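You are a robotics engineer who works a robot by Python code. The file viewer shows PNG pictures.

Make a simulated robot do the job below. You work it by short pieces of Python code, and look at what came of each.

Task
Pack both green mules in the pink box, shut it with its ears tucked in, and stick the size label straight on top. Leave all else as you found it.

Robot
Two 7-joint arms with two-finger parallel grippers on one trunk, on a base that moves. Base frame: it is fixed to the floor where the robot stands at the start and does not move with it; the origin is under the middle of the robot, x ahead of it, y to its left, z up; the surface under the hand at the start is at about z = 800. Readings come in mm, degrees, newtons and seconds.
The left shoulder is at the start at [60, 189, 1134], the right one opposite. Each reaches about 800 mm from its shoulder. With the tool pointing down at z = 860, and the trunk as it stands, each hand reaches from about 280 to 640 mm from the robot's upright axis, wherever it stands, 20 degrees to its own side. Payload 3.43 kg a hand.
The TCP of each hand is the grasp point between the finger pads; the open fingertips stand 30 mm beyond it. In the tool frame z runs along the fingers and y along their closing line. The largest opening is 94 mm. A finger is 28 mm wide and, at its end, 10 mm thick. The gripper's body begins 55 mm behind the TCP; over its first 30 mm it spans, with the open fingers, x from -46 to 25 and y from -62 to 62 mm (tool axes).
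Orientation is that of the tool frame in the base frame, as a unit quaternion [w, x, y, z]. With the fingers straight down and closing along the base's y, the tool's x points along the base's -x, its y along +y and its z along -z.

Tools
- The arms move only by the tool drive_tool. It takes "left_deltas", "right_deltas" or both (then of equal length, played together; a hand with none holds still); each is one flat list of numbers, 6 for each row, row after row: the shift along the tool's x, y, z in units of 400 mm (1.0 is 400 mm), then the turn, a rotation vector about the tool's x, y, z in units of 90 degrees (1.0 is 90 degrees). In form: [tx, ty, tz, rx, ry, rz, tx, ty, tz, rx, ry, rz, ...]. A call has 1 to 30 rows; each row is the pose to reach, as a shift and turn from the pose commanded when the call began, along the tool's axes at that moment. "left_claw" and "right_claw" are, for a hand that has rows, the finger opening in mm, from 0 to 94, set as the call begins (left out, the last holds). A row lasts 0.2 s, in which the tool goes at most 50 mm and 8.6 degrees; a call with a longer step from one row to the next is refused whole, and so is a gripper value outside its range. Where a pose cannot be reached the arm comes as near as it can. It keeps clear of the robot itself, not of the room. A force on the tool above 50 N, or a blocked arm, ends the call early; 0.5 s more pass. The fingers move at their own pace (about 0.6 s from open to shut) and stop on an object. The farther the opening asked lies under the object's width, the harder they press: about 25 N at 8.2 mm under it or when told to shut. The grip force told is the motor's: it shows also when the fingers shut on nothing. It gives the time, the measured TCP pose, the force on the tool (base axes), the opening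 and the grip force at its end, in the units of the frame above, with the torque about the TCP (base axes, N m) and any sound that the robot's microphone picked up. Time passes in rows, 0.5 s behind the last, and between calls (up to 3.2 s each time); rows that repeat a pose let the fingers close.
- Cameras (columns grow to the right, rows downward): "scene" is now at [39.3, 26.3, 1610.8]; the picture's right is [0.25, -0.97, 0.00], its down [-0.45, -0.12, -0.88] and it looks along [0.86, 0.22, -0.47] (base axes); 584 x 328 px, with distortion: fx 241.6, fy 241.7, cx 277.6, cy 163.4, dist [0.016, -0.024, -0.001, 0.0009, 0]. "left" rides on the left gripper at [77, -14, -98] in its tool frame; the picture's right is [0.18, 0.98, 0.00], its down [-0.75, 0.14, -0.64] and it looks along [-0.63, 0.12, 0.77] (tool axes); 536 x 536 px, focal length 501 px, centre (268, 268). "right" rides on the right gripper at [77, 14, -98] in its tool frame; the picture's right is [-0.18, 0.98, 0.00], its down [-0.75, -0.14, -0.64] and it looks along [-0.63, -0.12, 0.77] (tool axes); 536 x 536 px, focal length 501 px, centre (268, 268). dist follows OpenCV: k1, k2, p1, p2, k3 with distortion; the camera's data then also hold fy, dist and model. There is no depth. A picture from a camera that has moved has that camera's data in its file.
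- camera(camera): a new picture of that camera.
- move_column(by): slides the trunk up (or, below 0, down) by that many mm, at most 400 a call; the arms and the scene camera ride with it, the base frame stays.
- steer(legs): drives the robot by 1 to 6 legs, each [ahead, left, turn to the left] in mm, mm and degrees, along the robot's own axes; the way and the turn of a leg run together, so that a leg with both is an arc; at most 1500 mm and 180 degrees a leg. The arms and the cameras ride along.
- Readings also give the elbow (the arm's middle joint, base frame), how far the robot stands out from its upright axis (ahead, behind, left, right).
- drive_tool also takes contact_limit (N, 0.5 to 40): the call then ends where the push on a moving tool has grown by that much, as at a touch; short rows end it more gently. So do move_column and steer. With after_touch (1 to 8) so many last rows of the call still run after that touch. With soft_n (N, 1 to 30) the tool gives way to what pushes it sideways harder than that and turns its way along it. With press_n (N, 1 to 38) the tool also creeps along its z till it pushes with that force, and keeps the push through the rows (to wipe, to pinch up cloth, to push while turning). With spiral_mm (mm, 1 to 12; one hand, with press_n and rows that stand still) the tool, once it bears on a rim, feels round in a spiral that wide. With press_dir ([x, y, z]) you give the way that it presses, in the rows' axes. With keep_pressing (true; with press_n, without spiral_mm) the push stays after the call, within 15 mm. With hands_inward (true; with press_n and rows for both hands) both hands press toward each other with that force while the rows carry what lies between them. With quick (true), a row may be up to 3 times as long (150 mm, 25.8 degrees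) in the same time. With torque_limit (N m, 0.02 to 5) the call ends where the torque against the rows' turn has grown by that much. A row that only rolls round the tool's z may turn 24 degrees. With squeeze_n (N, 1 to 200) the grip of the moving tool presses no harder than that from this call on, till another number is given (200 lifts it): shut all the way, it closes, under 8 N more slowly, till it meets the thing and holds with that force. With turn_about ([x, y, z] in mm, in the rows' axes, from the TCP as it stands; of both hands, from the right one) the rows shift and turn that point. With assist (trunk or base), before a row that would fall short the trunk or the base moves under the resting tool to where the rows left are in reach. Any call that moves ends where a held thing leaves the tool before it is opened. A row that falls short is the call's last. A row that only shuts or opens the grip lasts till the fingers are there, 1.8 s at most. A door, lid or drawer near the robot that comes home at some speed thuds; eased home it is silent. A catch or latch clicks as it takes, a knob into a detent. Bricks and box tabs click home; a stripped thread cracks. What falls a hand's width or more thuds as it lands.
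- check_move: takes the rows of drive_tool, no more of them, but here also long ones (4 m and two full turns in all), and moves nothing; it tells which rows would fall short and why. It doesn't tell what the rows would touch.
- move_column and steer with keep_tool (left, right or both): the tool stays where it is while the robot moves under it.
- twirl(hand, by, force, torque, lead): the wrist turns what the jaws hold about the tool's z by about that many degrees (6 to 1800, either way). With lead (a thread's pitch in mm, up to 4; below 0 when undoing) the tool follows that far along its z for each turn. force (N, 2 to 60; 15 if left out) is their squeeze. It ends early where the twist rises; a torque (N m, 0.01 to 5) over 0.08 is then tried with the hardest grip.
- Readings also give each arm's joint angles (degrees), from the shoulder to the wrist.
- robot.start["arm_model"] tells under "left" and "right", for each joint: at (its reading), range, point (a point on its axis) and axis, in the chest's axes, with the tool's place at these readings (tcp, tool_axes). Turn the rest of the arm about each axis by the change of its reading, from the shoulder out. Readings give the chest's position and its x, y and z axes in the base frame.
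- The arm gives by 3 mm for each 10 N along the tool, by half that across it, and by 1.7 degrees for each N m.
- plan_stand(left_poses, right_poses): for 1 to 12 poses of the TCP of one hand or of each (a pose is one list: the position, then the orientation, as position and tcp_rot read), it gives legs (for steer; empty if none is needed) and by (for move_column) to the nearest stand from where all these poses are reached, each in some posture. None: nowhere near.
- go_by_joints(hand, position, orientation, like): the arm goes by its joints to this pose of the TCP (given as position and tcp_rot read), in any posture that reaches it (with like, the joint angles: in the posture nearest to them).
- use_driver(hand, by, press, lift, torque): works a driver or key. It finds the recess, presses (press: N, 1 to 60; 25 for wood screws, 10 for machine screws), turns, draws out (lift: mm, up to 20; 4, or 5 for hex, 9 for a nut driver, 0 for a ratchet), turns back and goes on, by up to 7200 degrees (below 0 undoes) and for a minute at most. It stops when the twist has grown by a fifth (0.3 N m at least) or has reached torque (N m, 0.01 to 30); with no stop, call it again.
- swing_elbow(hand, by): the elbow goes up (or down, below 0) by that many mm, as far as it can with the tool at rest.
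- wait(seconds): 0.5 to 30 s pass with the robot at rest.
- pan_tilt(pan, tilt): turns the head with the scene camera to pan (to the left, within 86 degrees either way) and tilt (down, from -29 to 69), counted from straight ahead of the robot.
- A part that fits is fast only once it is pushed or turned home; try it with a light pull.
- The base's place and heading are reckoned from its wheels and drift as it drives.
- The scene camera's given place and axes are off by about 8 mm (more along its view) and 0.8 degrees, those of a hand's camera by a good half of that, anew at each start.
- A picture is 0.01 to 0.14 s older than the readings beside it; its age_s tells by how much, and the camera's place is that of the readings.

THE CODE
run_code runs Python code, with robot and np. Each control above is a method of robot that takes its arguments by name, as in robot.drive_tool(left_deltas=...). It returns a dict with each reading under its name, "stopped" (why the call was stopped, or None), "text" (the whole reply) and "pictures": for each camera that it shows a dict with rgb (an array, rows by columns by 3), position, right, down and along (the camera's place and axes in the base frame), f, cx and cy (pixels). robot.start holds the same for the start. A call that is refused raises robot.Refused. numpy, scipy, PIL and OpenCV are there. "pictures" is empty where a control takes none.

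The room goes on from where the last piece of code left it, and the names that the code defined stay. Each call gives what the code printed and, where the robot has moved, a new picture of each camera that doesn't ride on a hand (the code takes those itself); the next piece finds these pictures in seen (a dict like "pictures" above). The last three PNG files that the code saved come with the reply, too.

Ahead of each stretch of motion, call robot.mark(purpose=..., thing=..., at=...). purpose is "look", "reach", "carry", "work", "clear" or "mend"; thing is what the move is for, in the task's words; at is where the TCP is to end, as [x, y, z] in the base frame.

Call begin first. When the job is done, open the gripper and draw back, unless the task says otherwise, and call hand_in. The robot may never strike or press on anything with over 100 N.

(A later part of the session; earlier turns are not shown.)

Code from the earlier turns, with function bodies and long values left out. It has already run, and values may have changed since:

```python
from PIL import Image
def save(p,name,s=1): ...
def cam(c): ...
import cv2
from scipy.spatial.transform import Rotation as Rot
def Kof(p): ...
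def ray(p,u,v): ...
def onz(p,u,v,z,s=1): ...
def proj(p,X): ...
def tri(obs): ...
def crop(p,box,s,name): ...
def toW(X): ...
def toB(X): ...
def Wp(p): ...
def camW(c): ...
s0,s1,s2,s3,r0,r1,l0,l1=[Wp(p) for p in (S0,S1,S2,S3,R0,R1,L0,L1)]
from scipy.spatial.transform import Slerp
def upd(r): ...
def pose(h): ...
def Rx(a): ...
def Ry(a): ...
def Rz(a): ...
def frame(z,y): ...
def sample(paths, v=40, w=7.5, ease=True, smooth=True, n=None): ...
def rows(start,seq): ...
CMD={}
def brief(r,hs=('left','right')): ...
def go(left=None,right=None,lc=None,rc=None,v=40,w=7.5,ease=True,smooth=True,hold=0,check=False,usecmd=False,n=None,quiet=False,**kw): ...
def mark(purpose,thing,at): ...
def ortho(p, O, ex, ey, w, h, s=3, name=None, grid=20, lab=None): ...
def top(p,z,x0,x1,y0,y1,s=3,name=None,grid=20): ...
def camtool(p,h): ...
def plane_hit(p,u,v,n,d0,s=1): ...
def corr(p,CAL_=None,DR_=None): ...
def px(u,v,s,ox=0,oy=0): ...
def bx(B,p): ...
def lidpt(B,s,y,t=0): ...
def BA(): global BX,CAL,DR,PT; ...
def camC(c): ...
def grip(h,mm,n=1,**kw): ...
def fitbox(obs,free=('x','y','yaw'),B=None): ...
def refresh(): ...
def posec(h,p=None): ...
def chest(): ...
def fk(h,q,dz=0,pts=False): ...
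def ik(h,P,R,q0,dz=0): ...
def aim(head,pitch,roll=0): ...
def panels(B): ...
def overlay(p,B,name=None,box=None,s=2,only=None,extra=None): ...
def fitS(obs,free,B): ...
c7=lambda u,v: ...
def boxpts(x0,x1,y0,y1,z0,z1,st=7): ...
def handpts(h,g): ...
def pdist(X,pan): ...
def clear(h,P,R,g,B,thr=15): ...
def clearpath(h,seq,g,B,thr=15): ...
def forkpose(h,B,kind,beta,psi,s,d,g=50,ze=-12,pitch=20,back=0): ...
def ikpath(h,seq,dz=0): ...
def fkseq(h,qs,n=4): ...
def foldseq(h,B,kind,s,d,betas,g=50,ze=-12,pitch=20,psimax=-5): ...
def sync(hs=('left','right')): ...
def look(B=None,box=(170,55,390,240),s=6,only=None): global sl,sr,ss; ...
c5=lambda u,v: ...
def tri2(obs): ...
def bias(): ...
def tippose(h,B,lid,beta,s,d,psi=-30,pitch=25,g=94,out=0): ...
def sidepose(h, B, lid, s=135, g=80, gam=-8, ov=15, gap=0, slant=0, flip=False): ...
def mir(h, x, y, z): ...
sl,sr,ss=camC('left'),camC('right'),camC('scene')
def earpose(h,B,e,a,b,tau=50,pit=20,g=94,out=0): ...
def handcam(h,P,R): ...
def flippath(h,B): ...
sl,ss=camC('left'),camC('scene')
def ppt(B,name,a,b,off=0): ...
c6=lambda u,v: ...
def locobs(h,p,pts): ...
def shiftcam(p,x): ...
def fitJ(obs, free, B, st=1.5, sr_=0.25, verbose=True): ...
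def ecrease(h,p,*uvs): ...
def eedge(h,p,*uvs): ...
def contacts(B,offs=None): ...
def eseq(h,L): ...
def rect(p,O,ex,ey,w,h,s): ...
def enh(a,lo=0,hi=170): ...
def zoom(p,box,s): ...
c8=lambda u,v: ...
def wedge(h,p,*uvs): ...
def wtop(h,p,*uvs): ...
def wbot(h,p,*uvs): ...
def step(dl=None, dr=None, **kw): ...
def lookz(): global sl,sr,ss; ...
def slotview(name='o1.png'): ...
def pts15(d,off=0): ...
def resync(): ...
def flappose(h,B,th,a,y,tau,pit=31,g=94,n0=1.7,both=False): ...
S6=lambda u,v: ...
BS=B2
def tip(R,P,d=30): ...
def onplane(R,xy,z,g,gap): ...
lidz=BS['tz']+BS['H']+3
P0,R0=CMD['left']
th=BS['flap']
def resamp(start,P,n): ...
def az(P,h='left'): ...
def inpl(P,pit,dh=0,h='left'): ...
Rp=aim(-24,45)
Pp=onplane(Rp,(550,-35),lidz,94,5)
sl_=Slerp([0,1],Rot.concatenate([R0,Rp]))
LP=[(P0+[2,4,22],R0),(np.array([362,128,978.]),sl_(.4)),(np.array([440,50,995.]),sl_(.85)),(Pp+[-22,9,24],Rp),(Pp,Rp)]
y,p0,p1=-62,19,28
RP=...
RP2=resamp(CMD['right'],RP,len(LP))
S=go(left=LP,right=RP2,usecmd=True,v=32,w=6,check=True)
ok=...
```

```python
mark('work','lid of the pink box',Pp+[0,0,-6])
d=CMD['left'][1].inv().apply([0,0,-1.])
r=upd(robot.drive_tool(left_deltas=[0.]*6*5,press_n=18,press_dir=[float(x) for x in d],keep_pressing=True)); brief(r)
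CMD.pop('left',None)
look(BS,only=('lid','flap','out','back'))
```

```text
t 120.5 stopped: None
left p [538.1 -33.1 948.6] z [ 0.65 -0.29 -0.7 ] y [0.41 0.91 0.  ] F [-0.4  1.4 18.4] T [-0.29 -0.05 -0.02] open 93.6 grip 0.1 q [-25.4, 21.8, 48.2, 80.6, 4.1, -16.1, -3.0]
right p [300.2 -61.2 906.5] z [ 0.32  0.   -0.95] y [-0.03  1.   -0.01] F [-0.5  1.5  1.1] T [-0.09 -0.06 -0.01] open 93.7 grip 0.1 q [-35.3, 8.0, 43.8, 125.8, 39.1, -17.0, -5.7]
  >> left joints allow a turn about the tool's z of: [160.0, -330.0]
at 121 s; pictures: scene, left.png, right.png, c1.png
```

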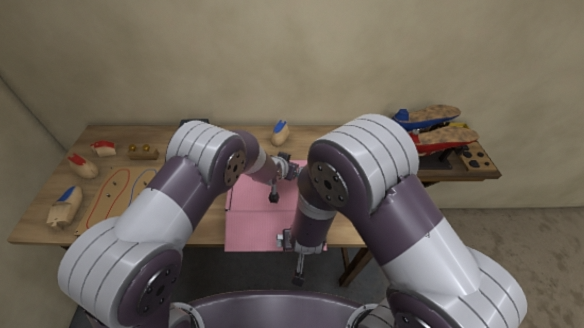

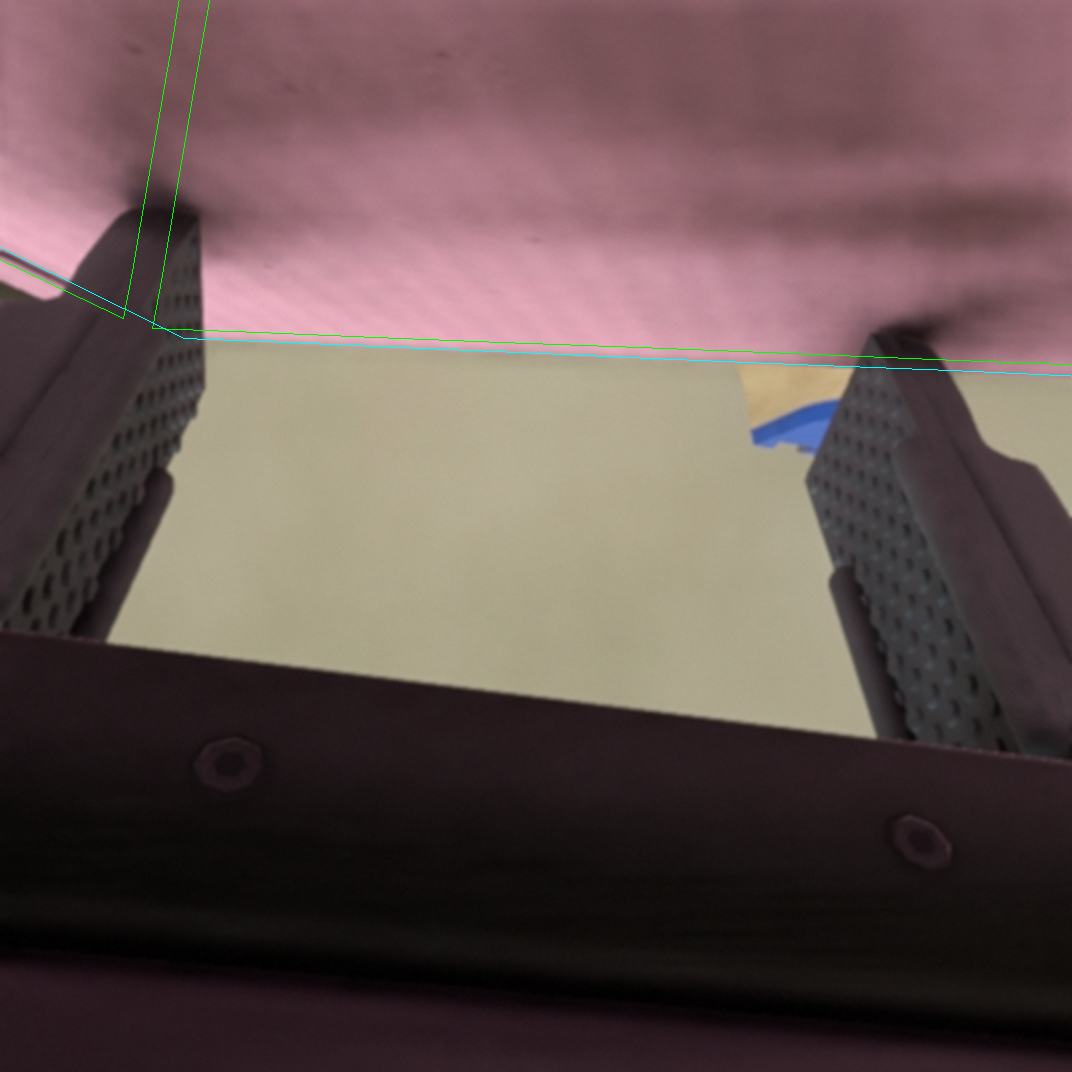

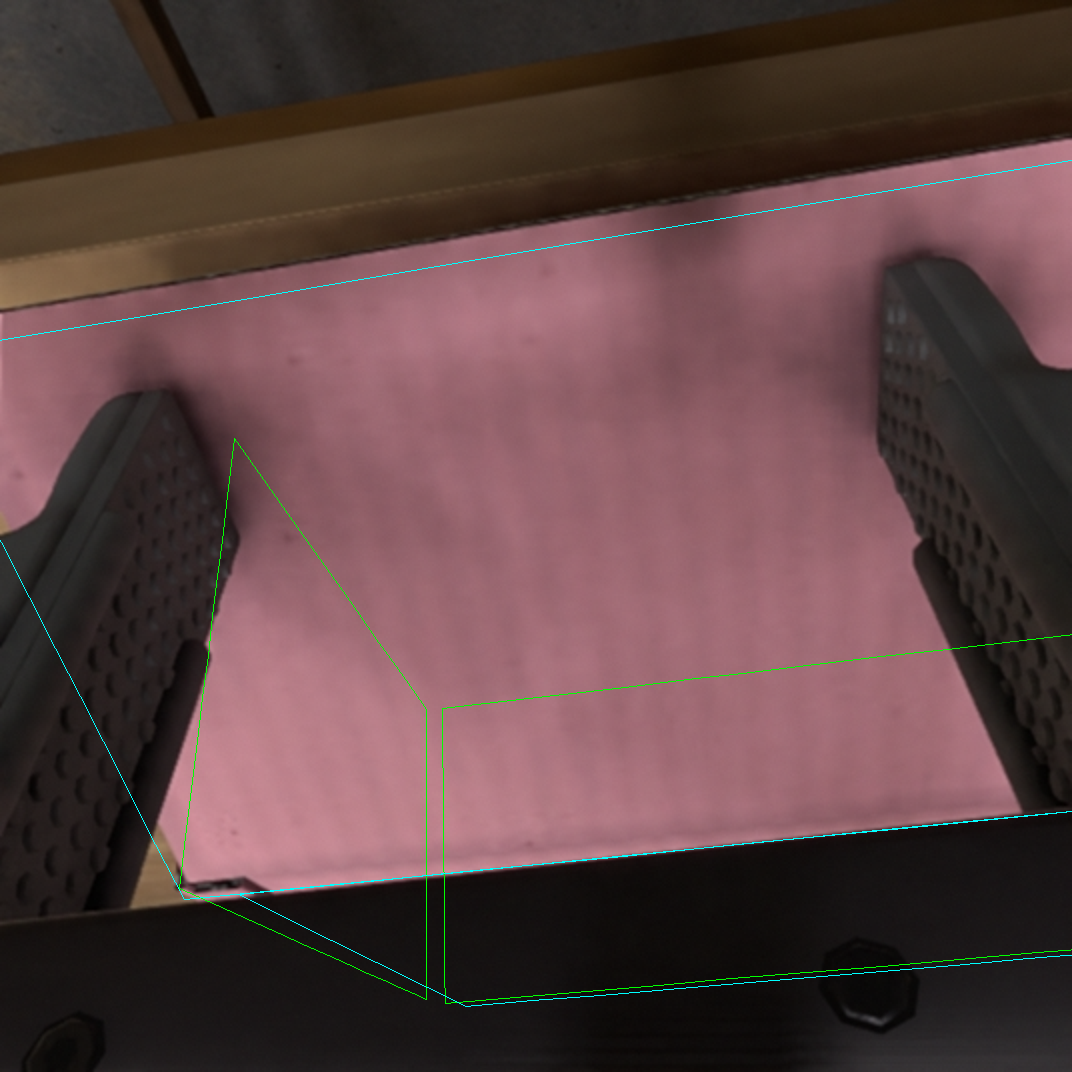

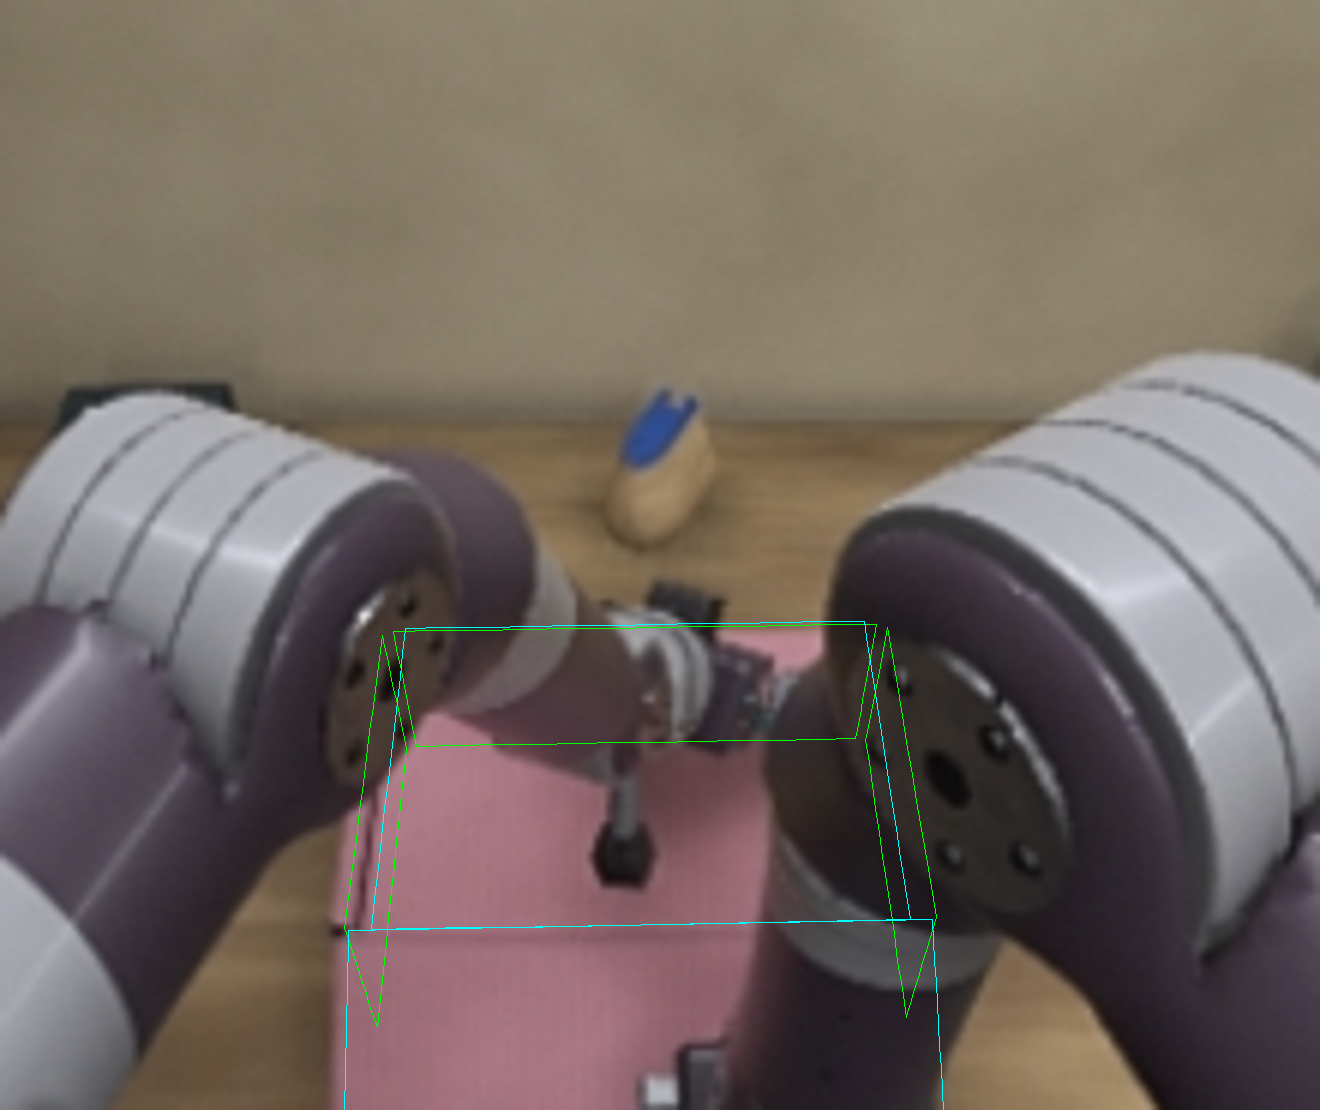

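```python
BS|=dict(x=394.0,yaw=1.0,flap=27.)
def flap2(th,a,y,pit,n0,B=None):
    B=B or BS; o,e1,e2,_=panels(B|dict(flap=th))['flap']; nout=-np.cross(e1,e2)
    R=aim(B['yaw'],90-pit); return o+a*e1+y*e2+n0*nout-R.apply([-14,0,30]),R
P,R=CMD['right']; o,e1,e2,_=panels(BS)['flap']; c=P+R.apply([-14,0,30])-o; a0=c@e1; print(a0,c@e2,-c@np.cross(e1,e2))
F2=[flap2(t,a0,-62,19+9*((t-27)/63)**2,0) for t in (33,42,52,62,72,82)]+[flap2(90,a0,-62,28,-2.5)]
S=go(right=F2,usecmd=True,v=6,w=4,check=True); print(clearpath('right',S['right'][-1:],94,BS|dict(flap=90),12),F2[-1][0])
mark('work','front flap of the pink box',F2[-1][0])
r=go(right=F2,usecmd=True,v=6,w=4,contact_limit=22); brief(r)
look(BS|dict(flap=90),only=('lid','flap','out','back'))
```

```text
76.13762176381246 -62.369898513921896 1.5416217714119993
16 rows; every row is in reach
{'f+/front': (0.2, 0), 'f+/flap': (-1.1, 0), 'f-/front': (0.2, 0), 'f-/flap': (-1.1, 0)} [368.4  -60.37 860.33]
t 124.5 stopped: None
right p [362.6 -61.6 857.7] z [ 0.46  0.   -0.89] y [-0.02  1.   -0.01] F [-8.  -0.3  0.9] T [0.02 0.14 0.07] open 93.8 grip 0.0 q [-30.4, 18.2, 52.6, 109.2, 29.7, -27.1, -0.7]
  >> right joints allow a turn about the tool's z of: [210.0, -180.0]
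t 124.5 stopped: None
left p [538.8 -33.1 949.6] z [ 0.66 -0.29 -0.7 ] y [0.41 0.91 0.  ] F [ 1.  -0.1 16.3] T [-0.35 -0.12  0.05] open 93.8 grip 0.0 q [-25.5, 21.8, 48.2, 80.5, 4.2, -16.3, -3.0]
right p [362.6 -61.6 857.7] z [ 0.46  0.   -0.89] y [-0.02  1.   -0.01] F [-8.  -0.3  0.9] T [0.02 0.14 0.07] open 93.8 grip 0.0 q [-30.4, 18.2, 52.6, 109.2, 29.7, -27.1, -0.7]
  >> right joints allow a turn about the tool's z of: [210.0, -180.0]
at 124 s; pictures: scene, left.png, right.png, c1.png
```

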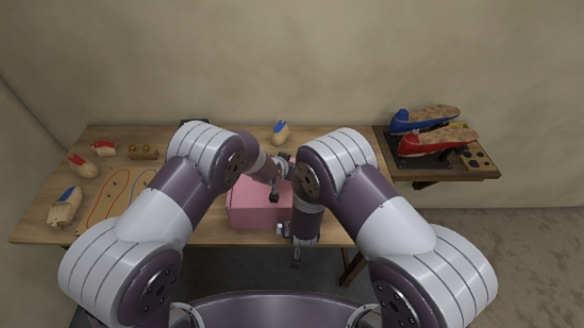

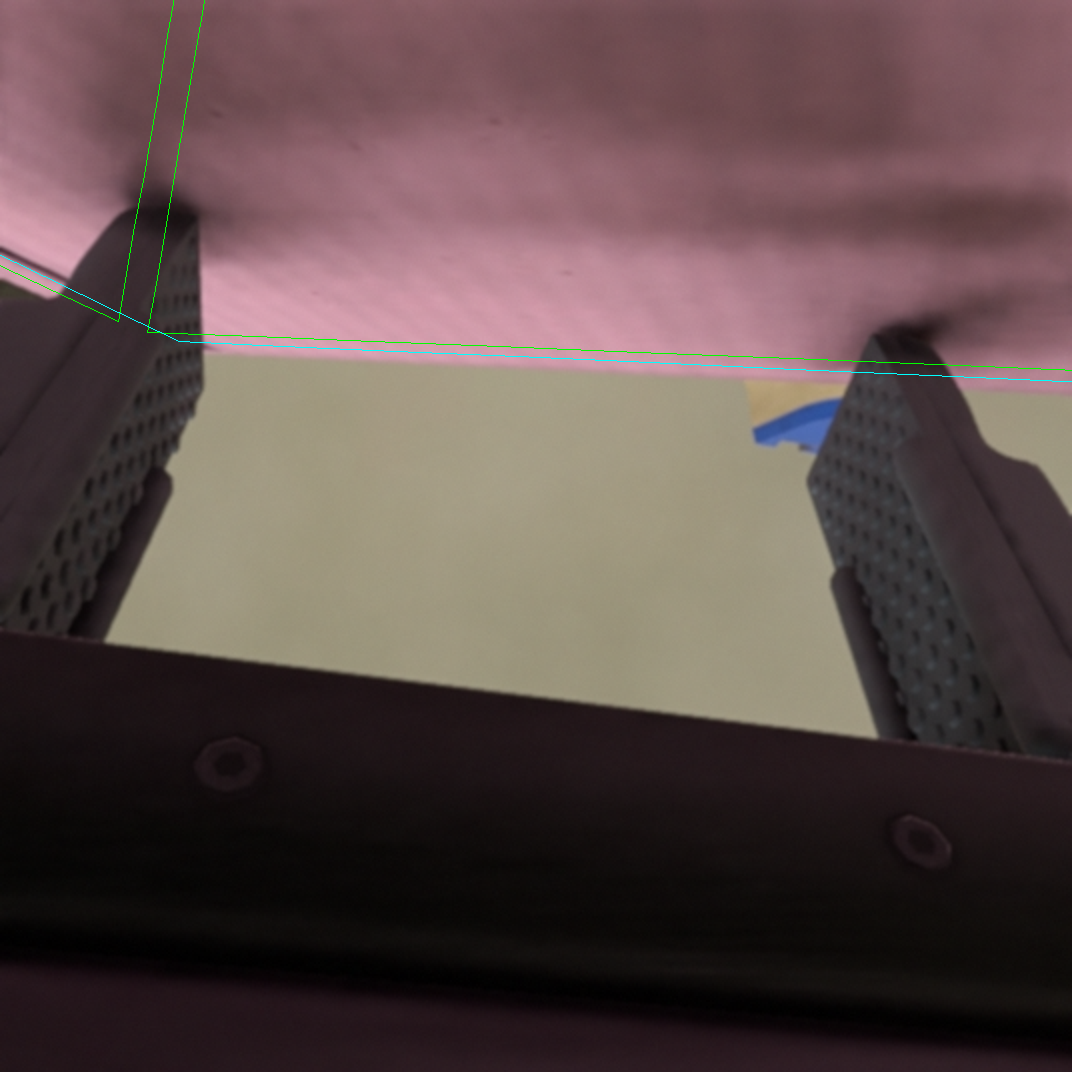

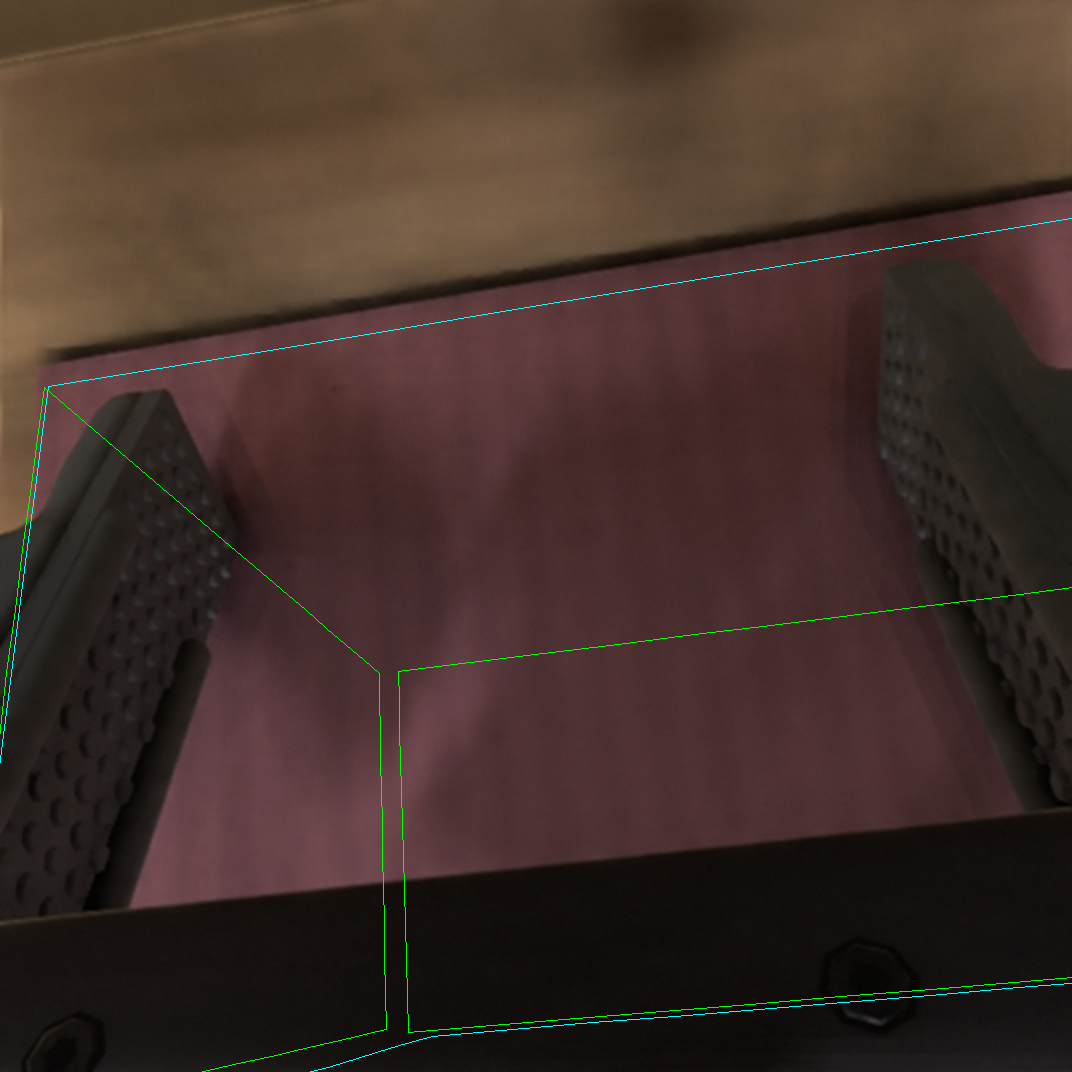

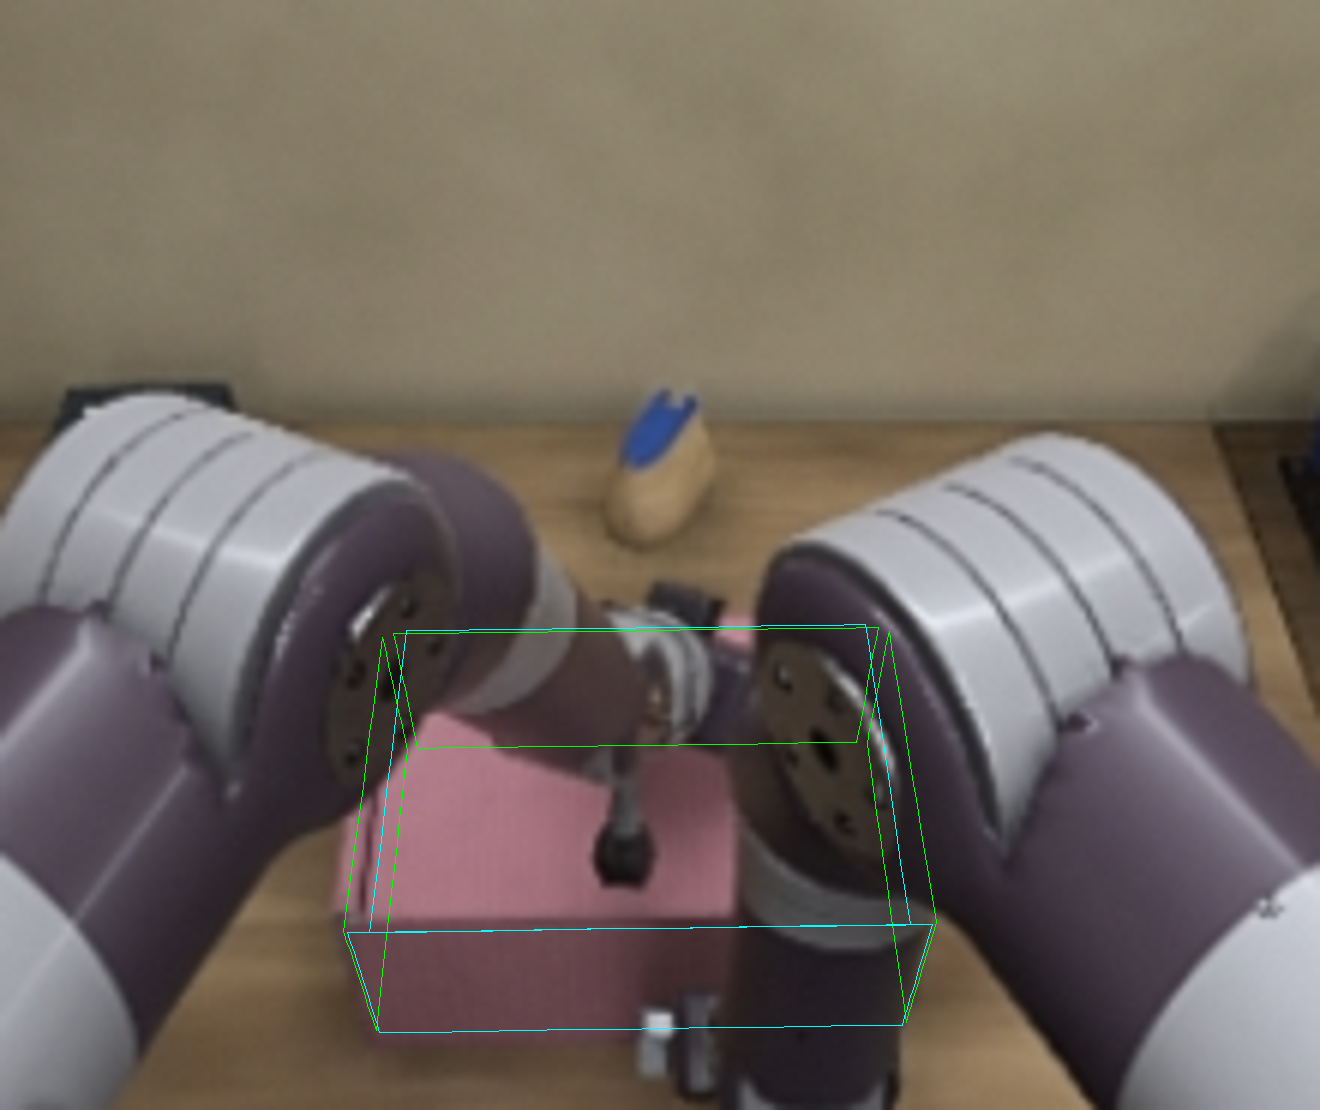

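```python
obs=[(('flap',114,-147.2,1.5),sr,px(38,365,2)),((('flap',114,-100,1.5),('flap',114,100,1.5)),sr,px(1060,193,2)),((('flap',114,-100,1.5),('flap',114,100,1.5)),sr,px(500,287,2)),
 ((('flap',0,-147.2,1.5),('flap',114,-147.2,1.5)),sr,px(14,532,2)),
 ((('lid',0,-100,1.5),('lid',0,100,1.5)),sl,px(300,355,2)),((('lid',0,-100,1.5),('lid',0,100,1.5)),sl,px(1050,393,2)),
 ((('lid',201.8,-100,1.5),('lid',201.8,100,1.5)),ss,S6(420,917)),((('lid',201.8,-100,1.5),('lid',201.8,100,1.5)),ss,S6(720,914)),
 ((('lid',0,-100,1.5),('lid',0,100,1.5)),ss,S6(735,615)),
 (('flap',114,147.2,1.5),ss,S6(366,1046)),((('flap',114,-100,1.5),('flap',114,100,1.5)),ss,S6(620,1043)),(('outl',0,117,1.5),ss,S6(333,918))]
B2,cams,offs2=fitJ(obs,dict(x=10,y=5,yaw=2,flap=10),BS|dict(flap=85,x=402))
P,R=posec('right'); o,e1,e2,_=panels(B2)['flap']; c=P+R.apply([-14,0,30])-o; print(P,CMD['right'][0],c@e1,c@e2,-c@np.cross(e1,e2))
crop(ss,(215,190,300,240),14,'c1.png')
```

```text
{'x': 398.6, 'y': 4.1, 'yaw': 1.1, 'flap': 84.5}
res [-3.3 -0.1  0.1 -0.2  2.9  0.3 -0.2 -1.5 -0.9 -0.3  1.  -0.8  1.2 -0.5 -0.3]
{'right': array([ 0.2,  0.2,  0. ,  0.1, -0. , -0.1]), 'left': array([ 0.2,  0. ,  0.7, -0.1,  0. , -0.1]), 'scene': array([-0.3, -0.3, -0.5, -0.1,  0.2, -0. ])}
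[362.56 -61.62 858.26] [368.4  -60.37 860.33] 79.03219456026225 -65.12780113757044 0.903712342848171
at 124 s; pictures: c1.png
```

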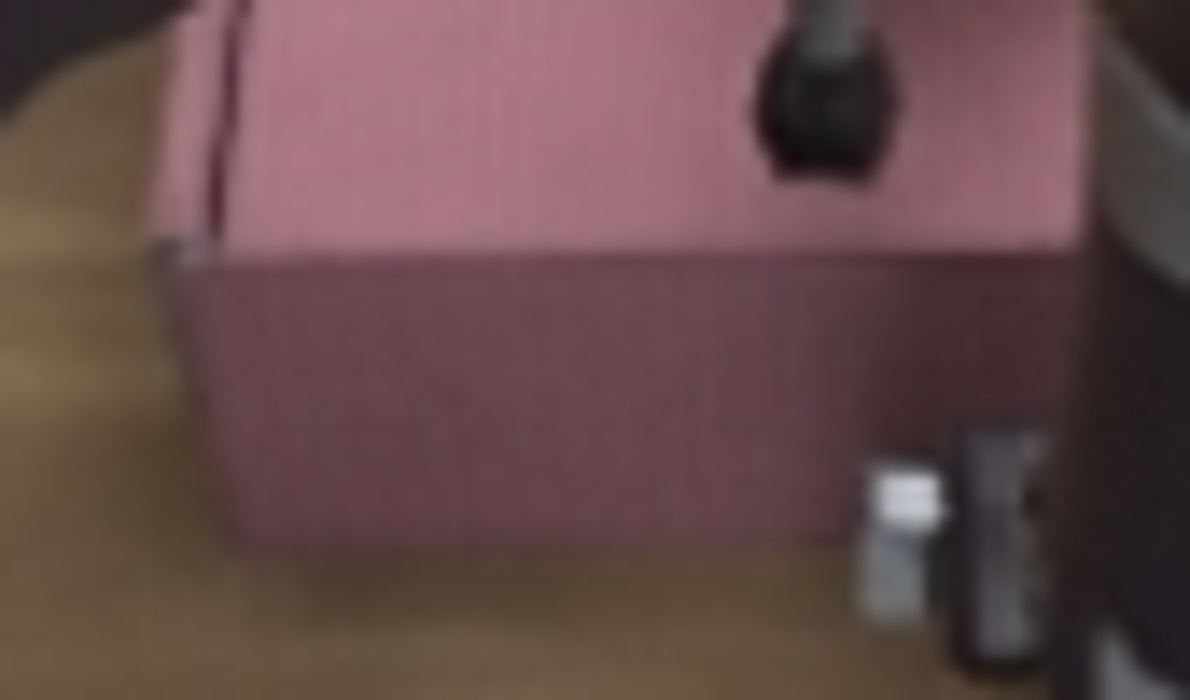

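```python
BS=B2
sl0=sl
mark('work','front flap of the pink box',CMD['right'][0]+[11,0,0])
r=step(dr=(11,0,0),v=3,contact_limit=14); brief(r)
look(BS|dict(flap=90),only=('lid','flap','out','back'))
print(posec('right')[0])
```

```text
t 125.9 stopped: None
right p [374.3 -60.8 858. ] z [ 0.46  0.   -0.89] y [-0.02  1.   -0.01] F [-9.1 -1.2  1.2] T [0.03 0.15 0.15] open 93.8 grip 0.0 q [-29.2, 19.4, 51.5, 107.8, 29.8, -25.8, -2.2]
  >> right joints allow a turn about the tool's z of: [220.0, -170.0]
t 125.9 stopped: None
left p [538.6 -33.  949.6] z [ 0.66 -0.29 -0.7 ] y [0.41 0.91 0.  ] F [ 0.   0.8 17.4] T [-0.28 -0.09  0.01] open 93.8 grip 0.1 q [-25.5, 21.8, 48.2, 80.5, 4.0, -16.3, -2.9]
right p [374.3 -60.8 858. ] z [ 0.46  0.   -0.89] y [-0.02  1.   -0.01] F [-9.1 -1.2  1.2] T [0.03 0.15 0.15] open 93.8 grip 0.0 q [-29.2, 19.4, 51.5, 107.8, 29.8, -25.8, -2.2]
  >> right joints allow a turn about the tool's z of: [220.0, -170.0]
[373.31 -60.37 857.6 ]
at 126 s; pictures: scene, left.png, right.png, c1.png
```

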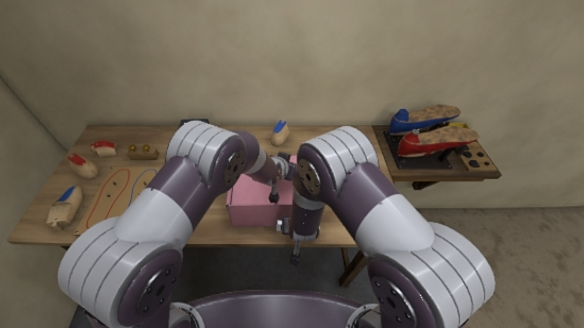

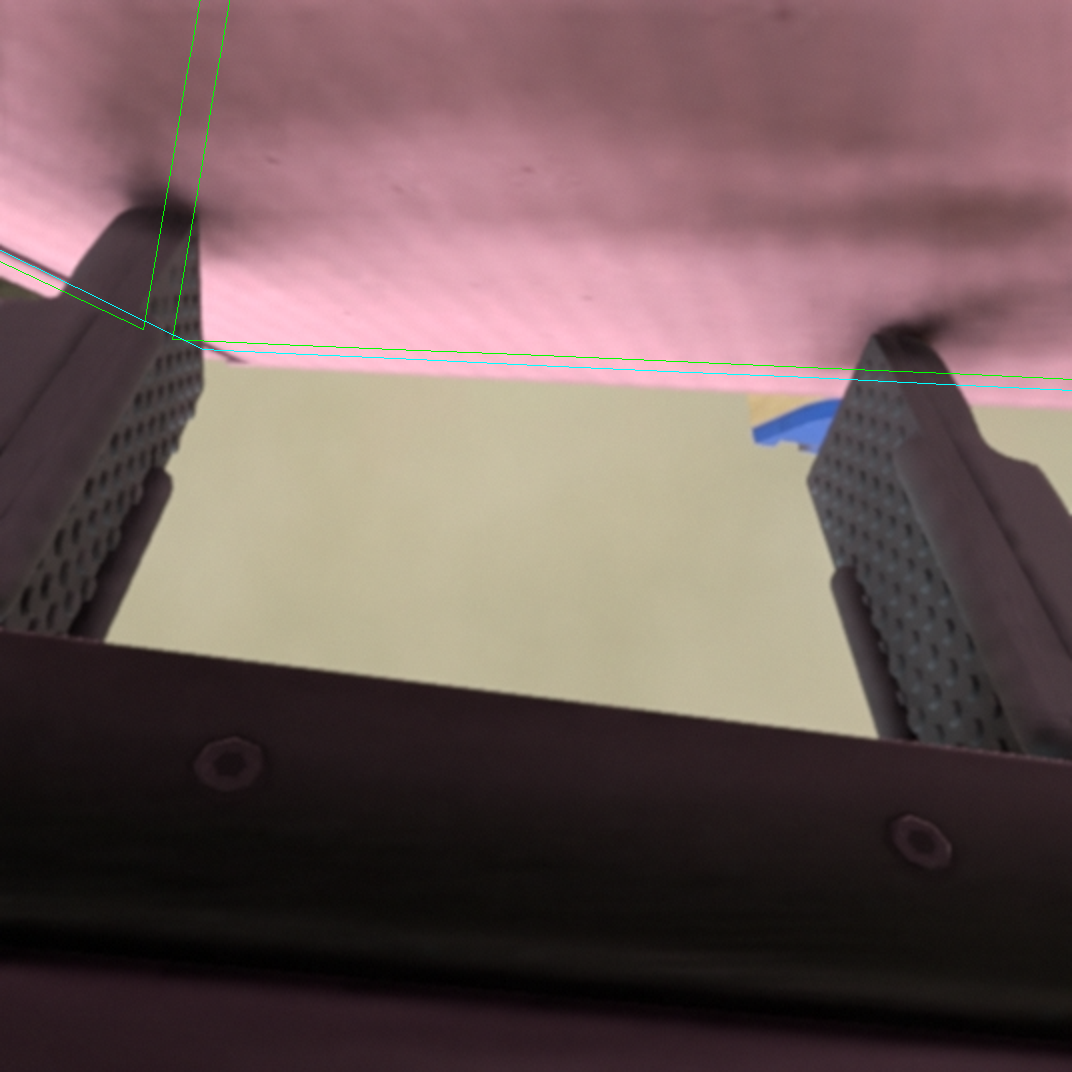

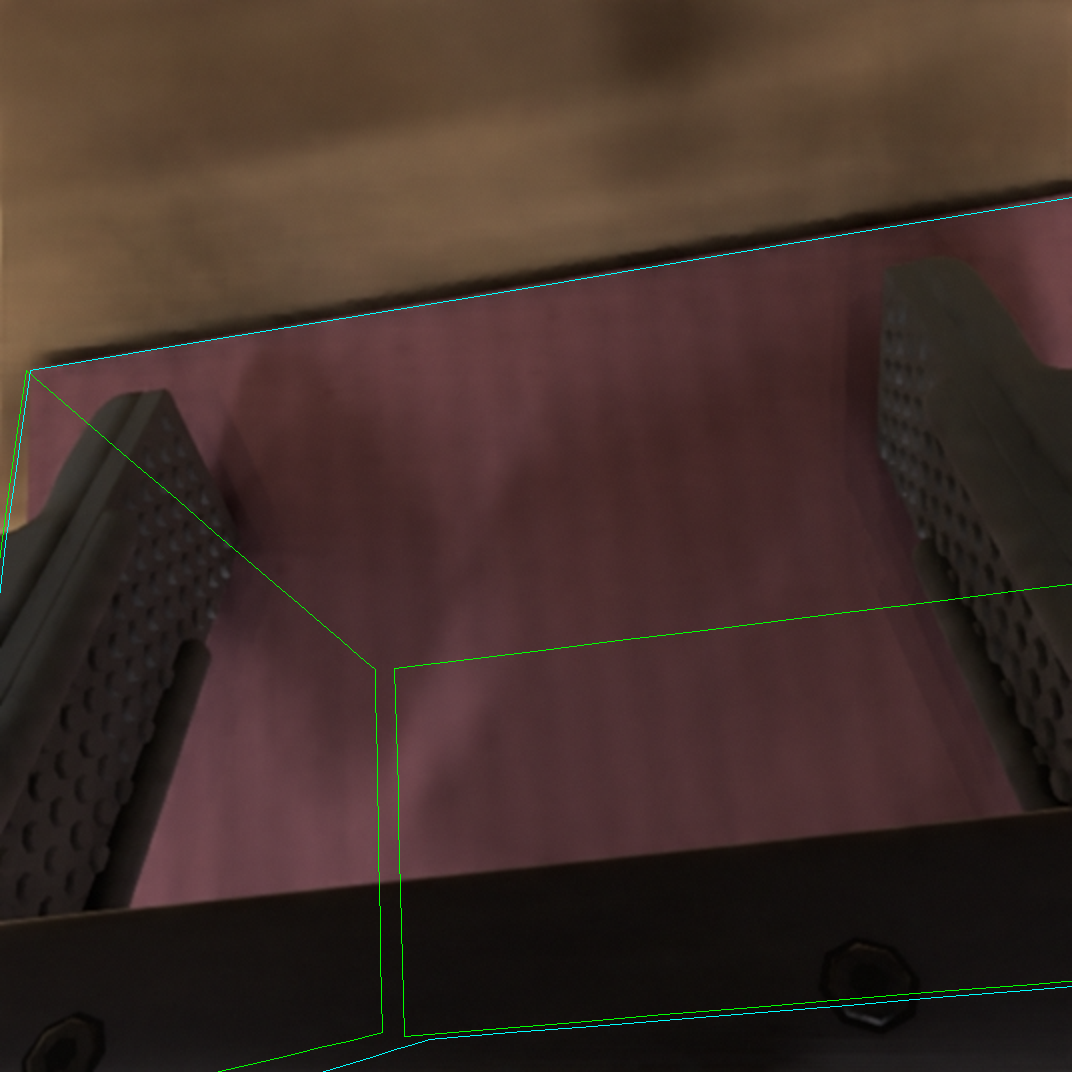

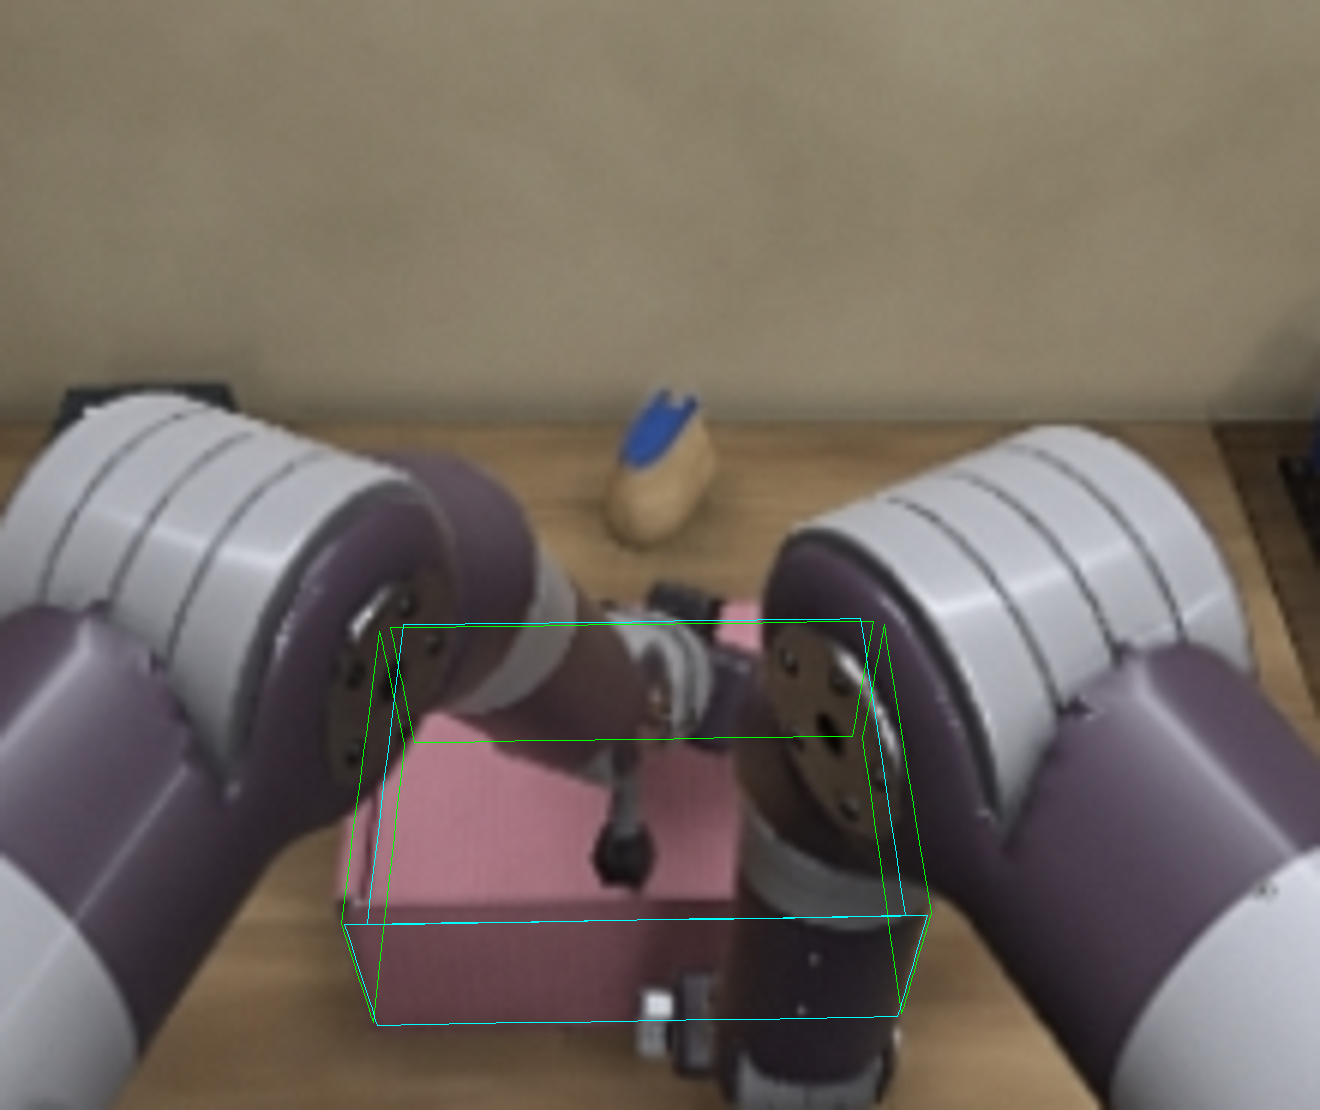

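```python
ims=[]
for nm in ('s0','s1','s4'):
    p=globals()[nm]; print(nm,p['position'].round(0),p.get('cam'))
top(s0,801,560,900,-60,480,2.4,'o1.png'); top(s1,801,560,900,-60,480,2.4,'o2.png')
a=np.hstack([cv2.resize(globals()[n]['rgb'],(400,400)) for n in ('l0','l1','l2','l3')]); b=np.hstack([cv2.resize(globals()[n]['rgb'],(400,400)) for n in ('l4','l5','l6','l7')])
Image.fromarray(np.vstack([a,b])).save('o3.png')
```

```text
s0 [ -39.  330. 1611.] scene
s1 [ -77.  279. 1575.] scene
s4 [  23.  -12. 1575.] scene
at 126 s; pictures: o1.png, o2.png, o3.png
```

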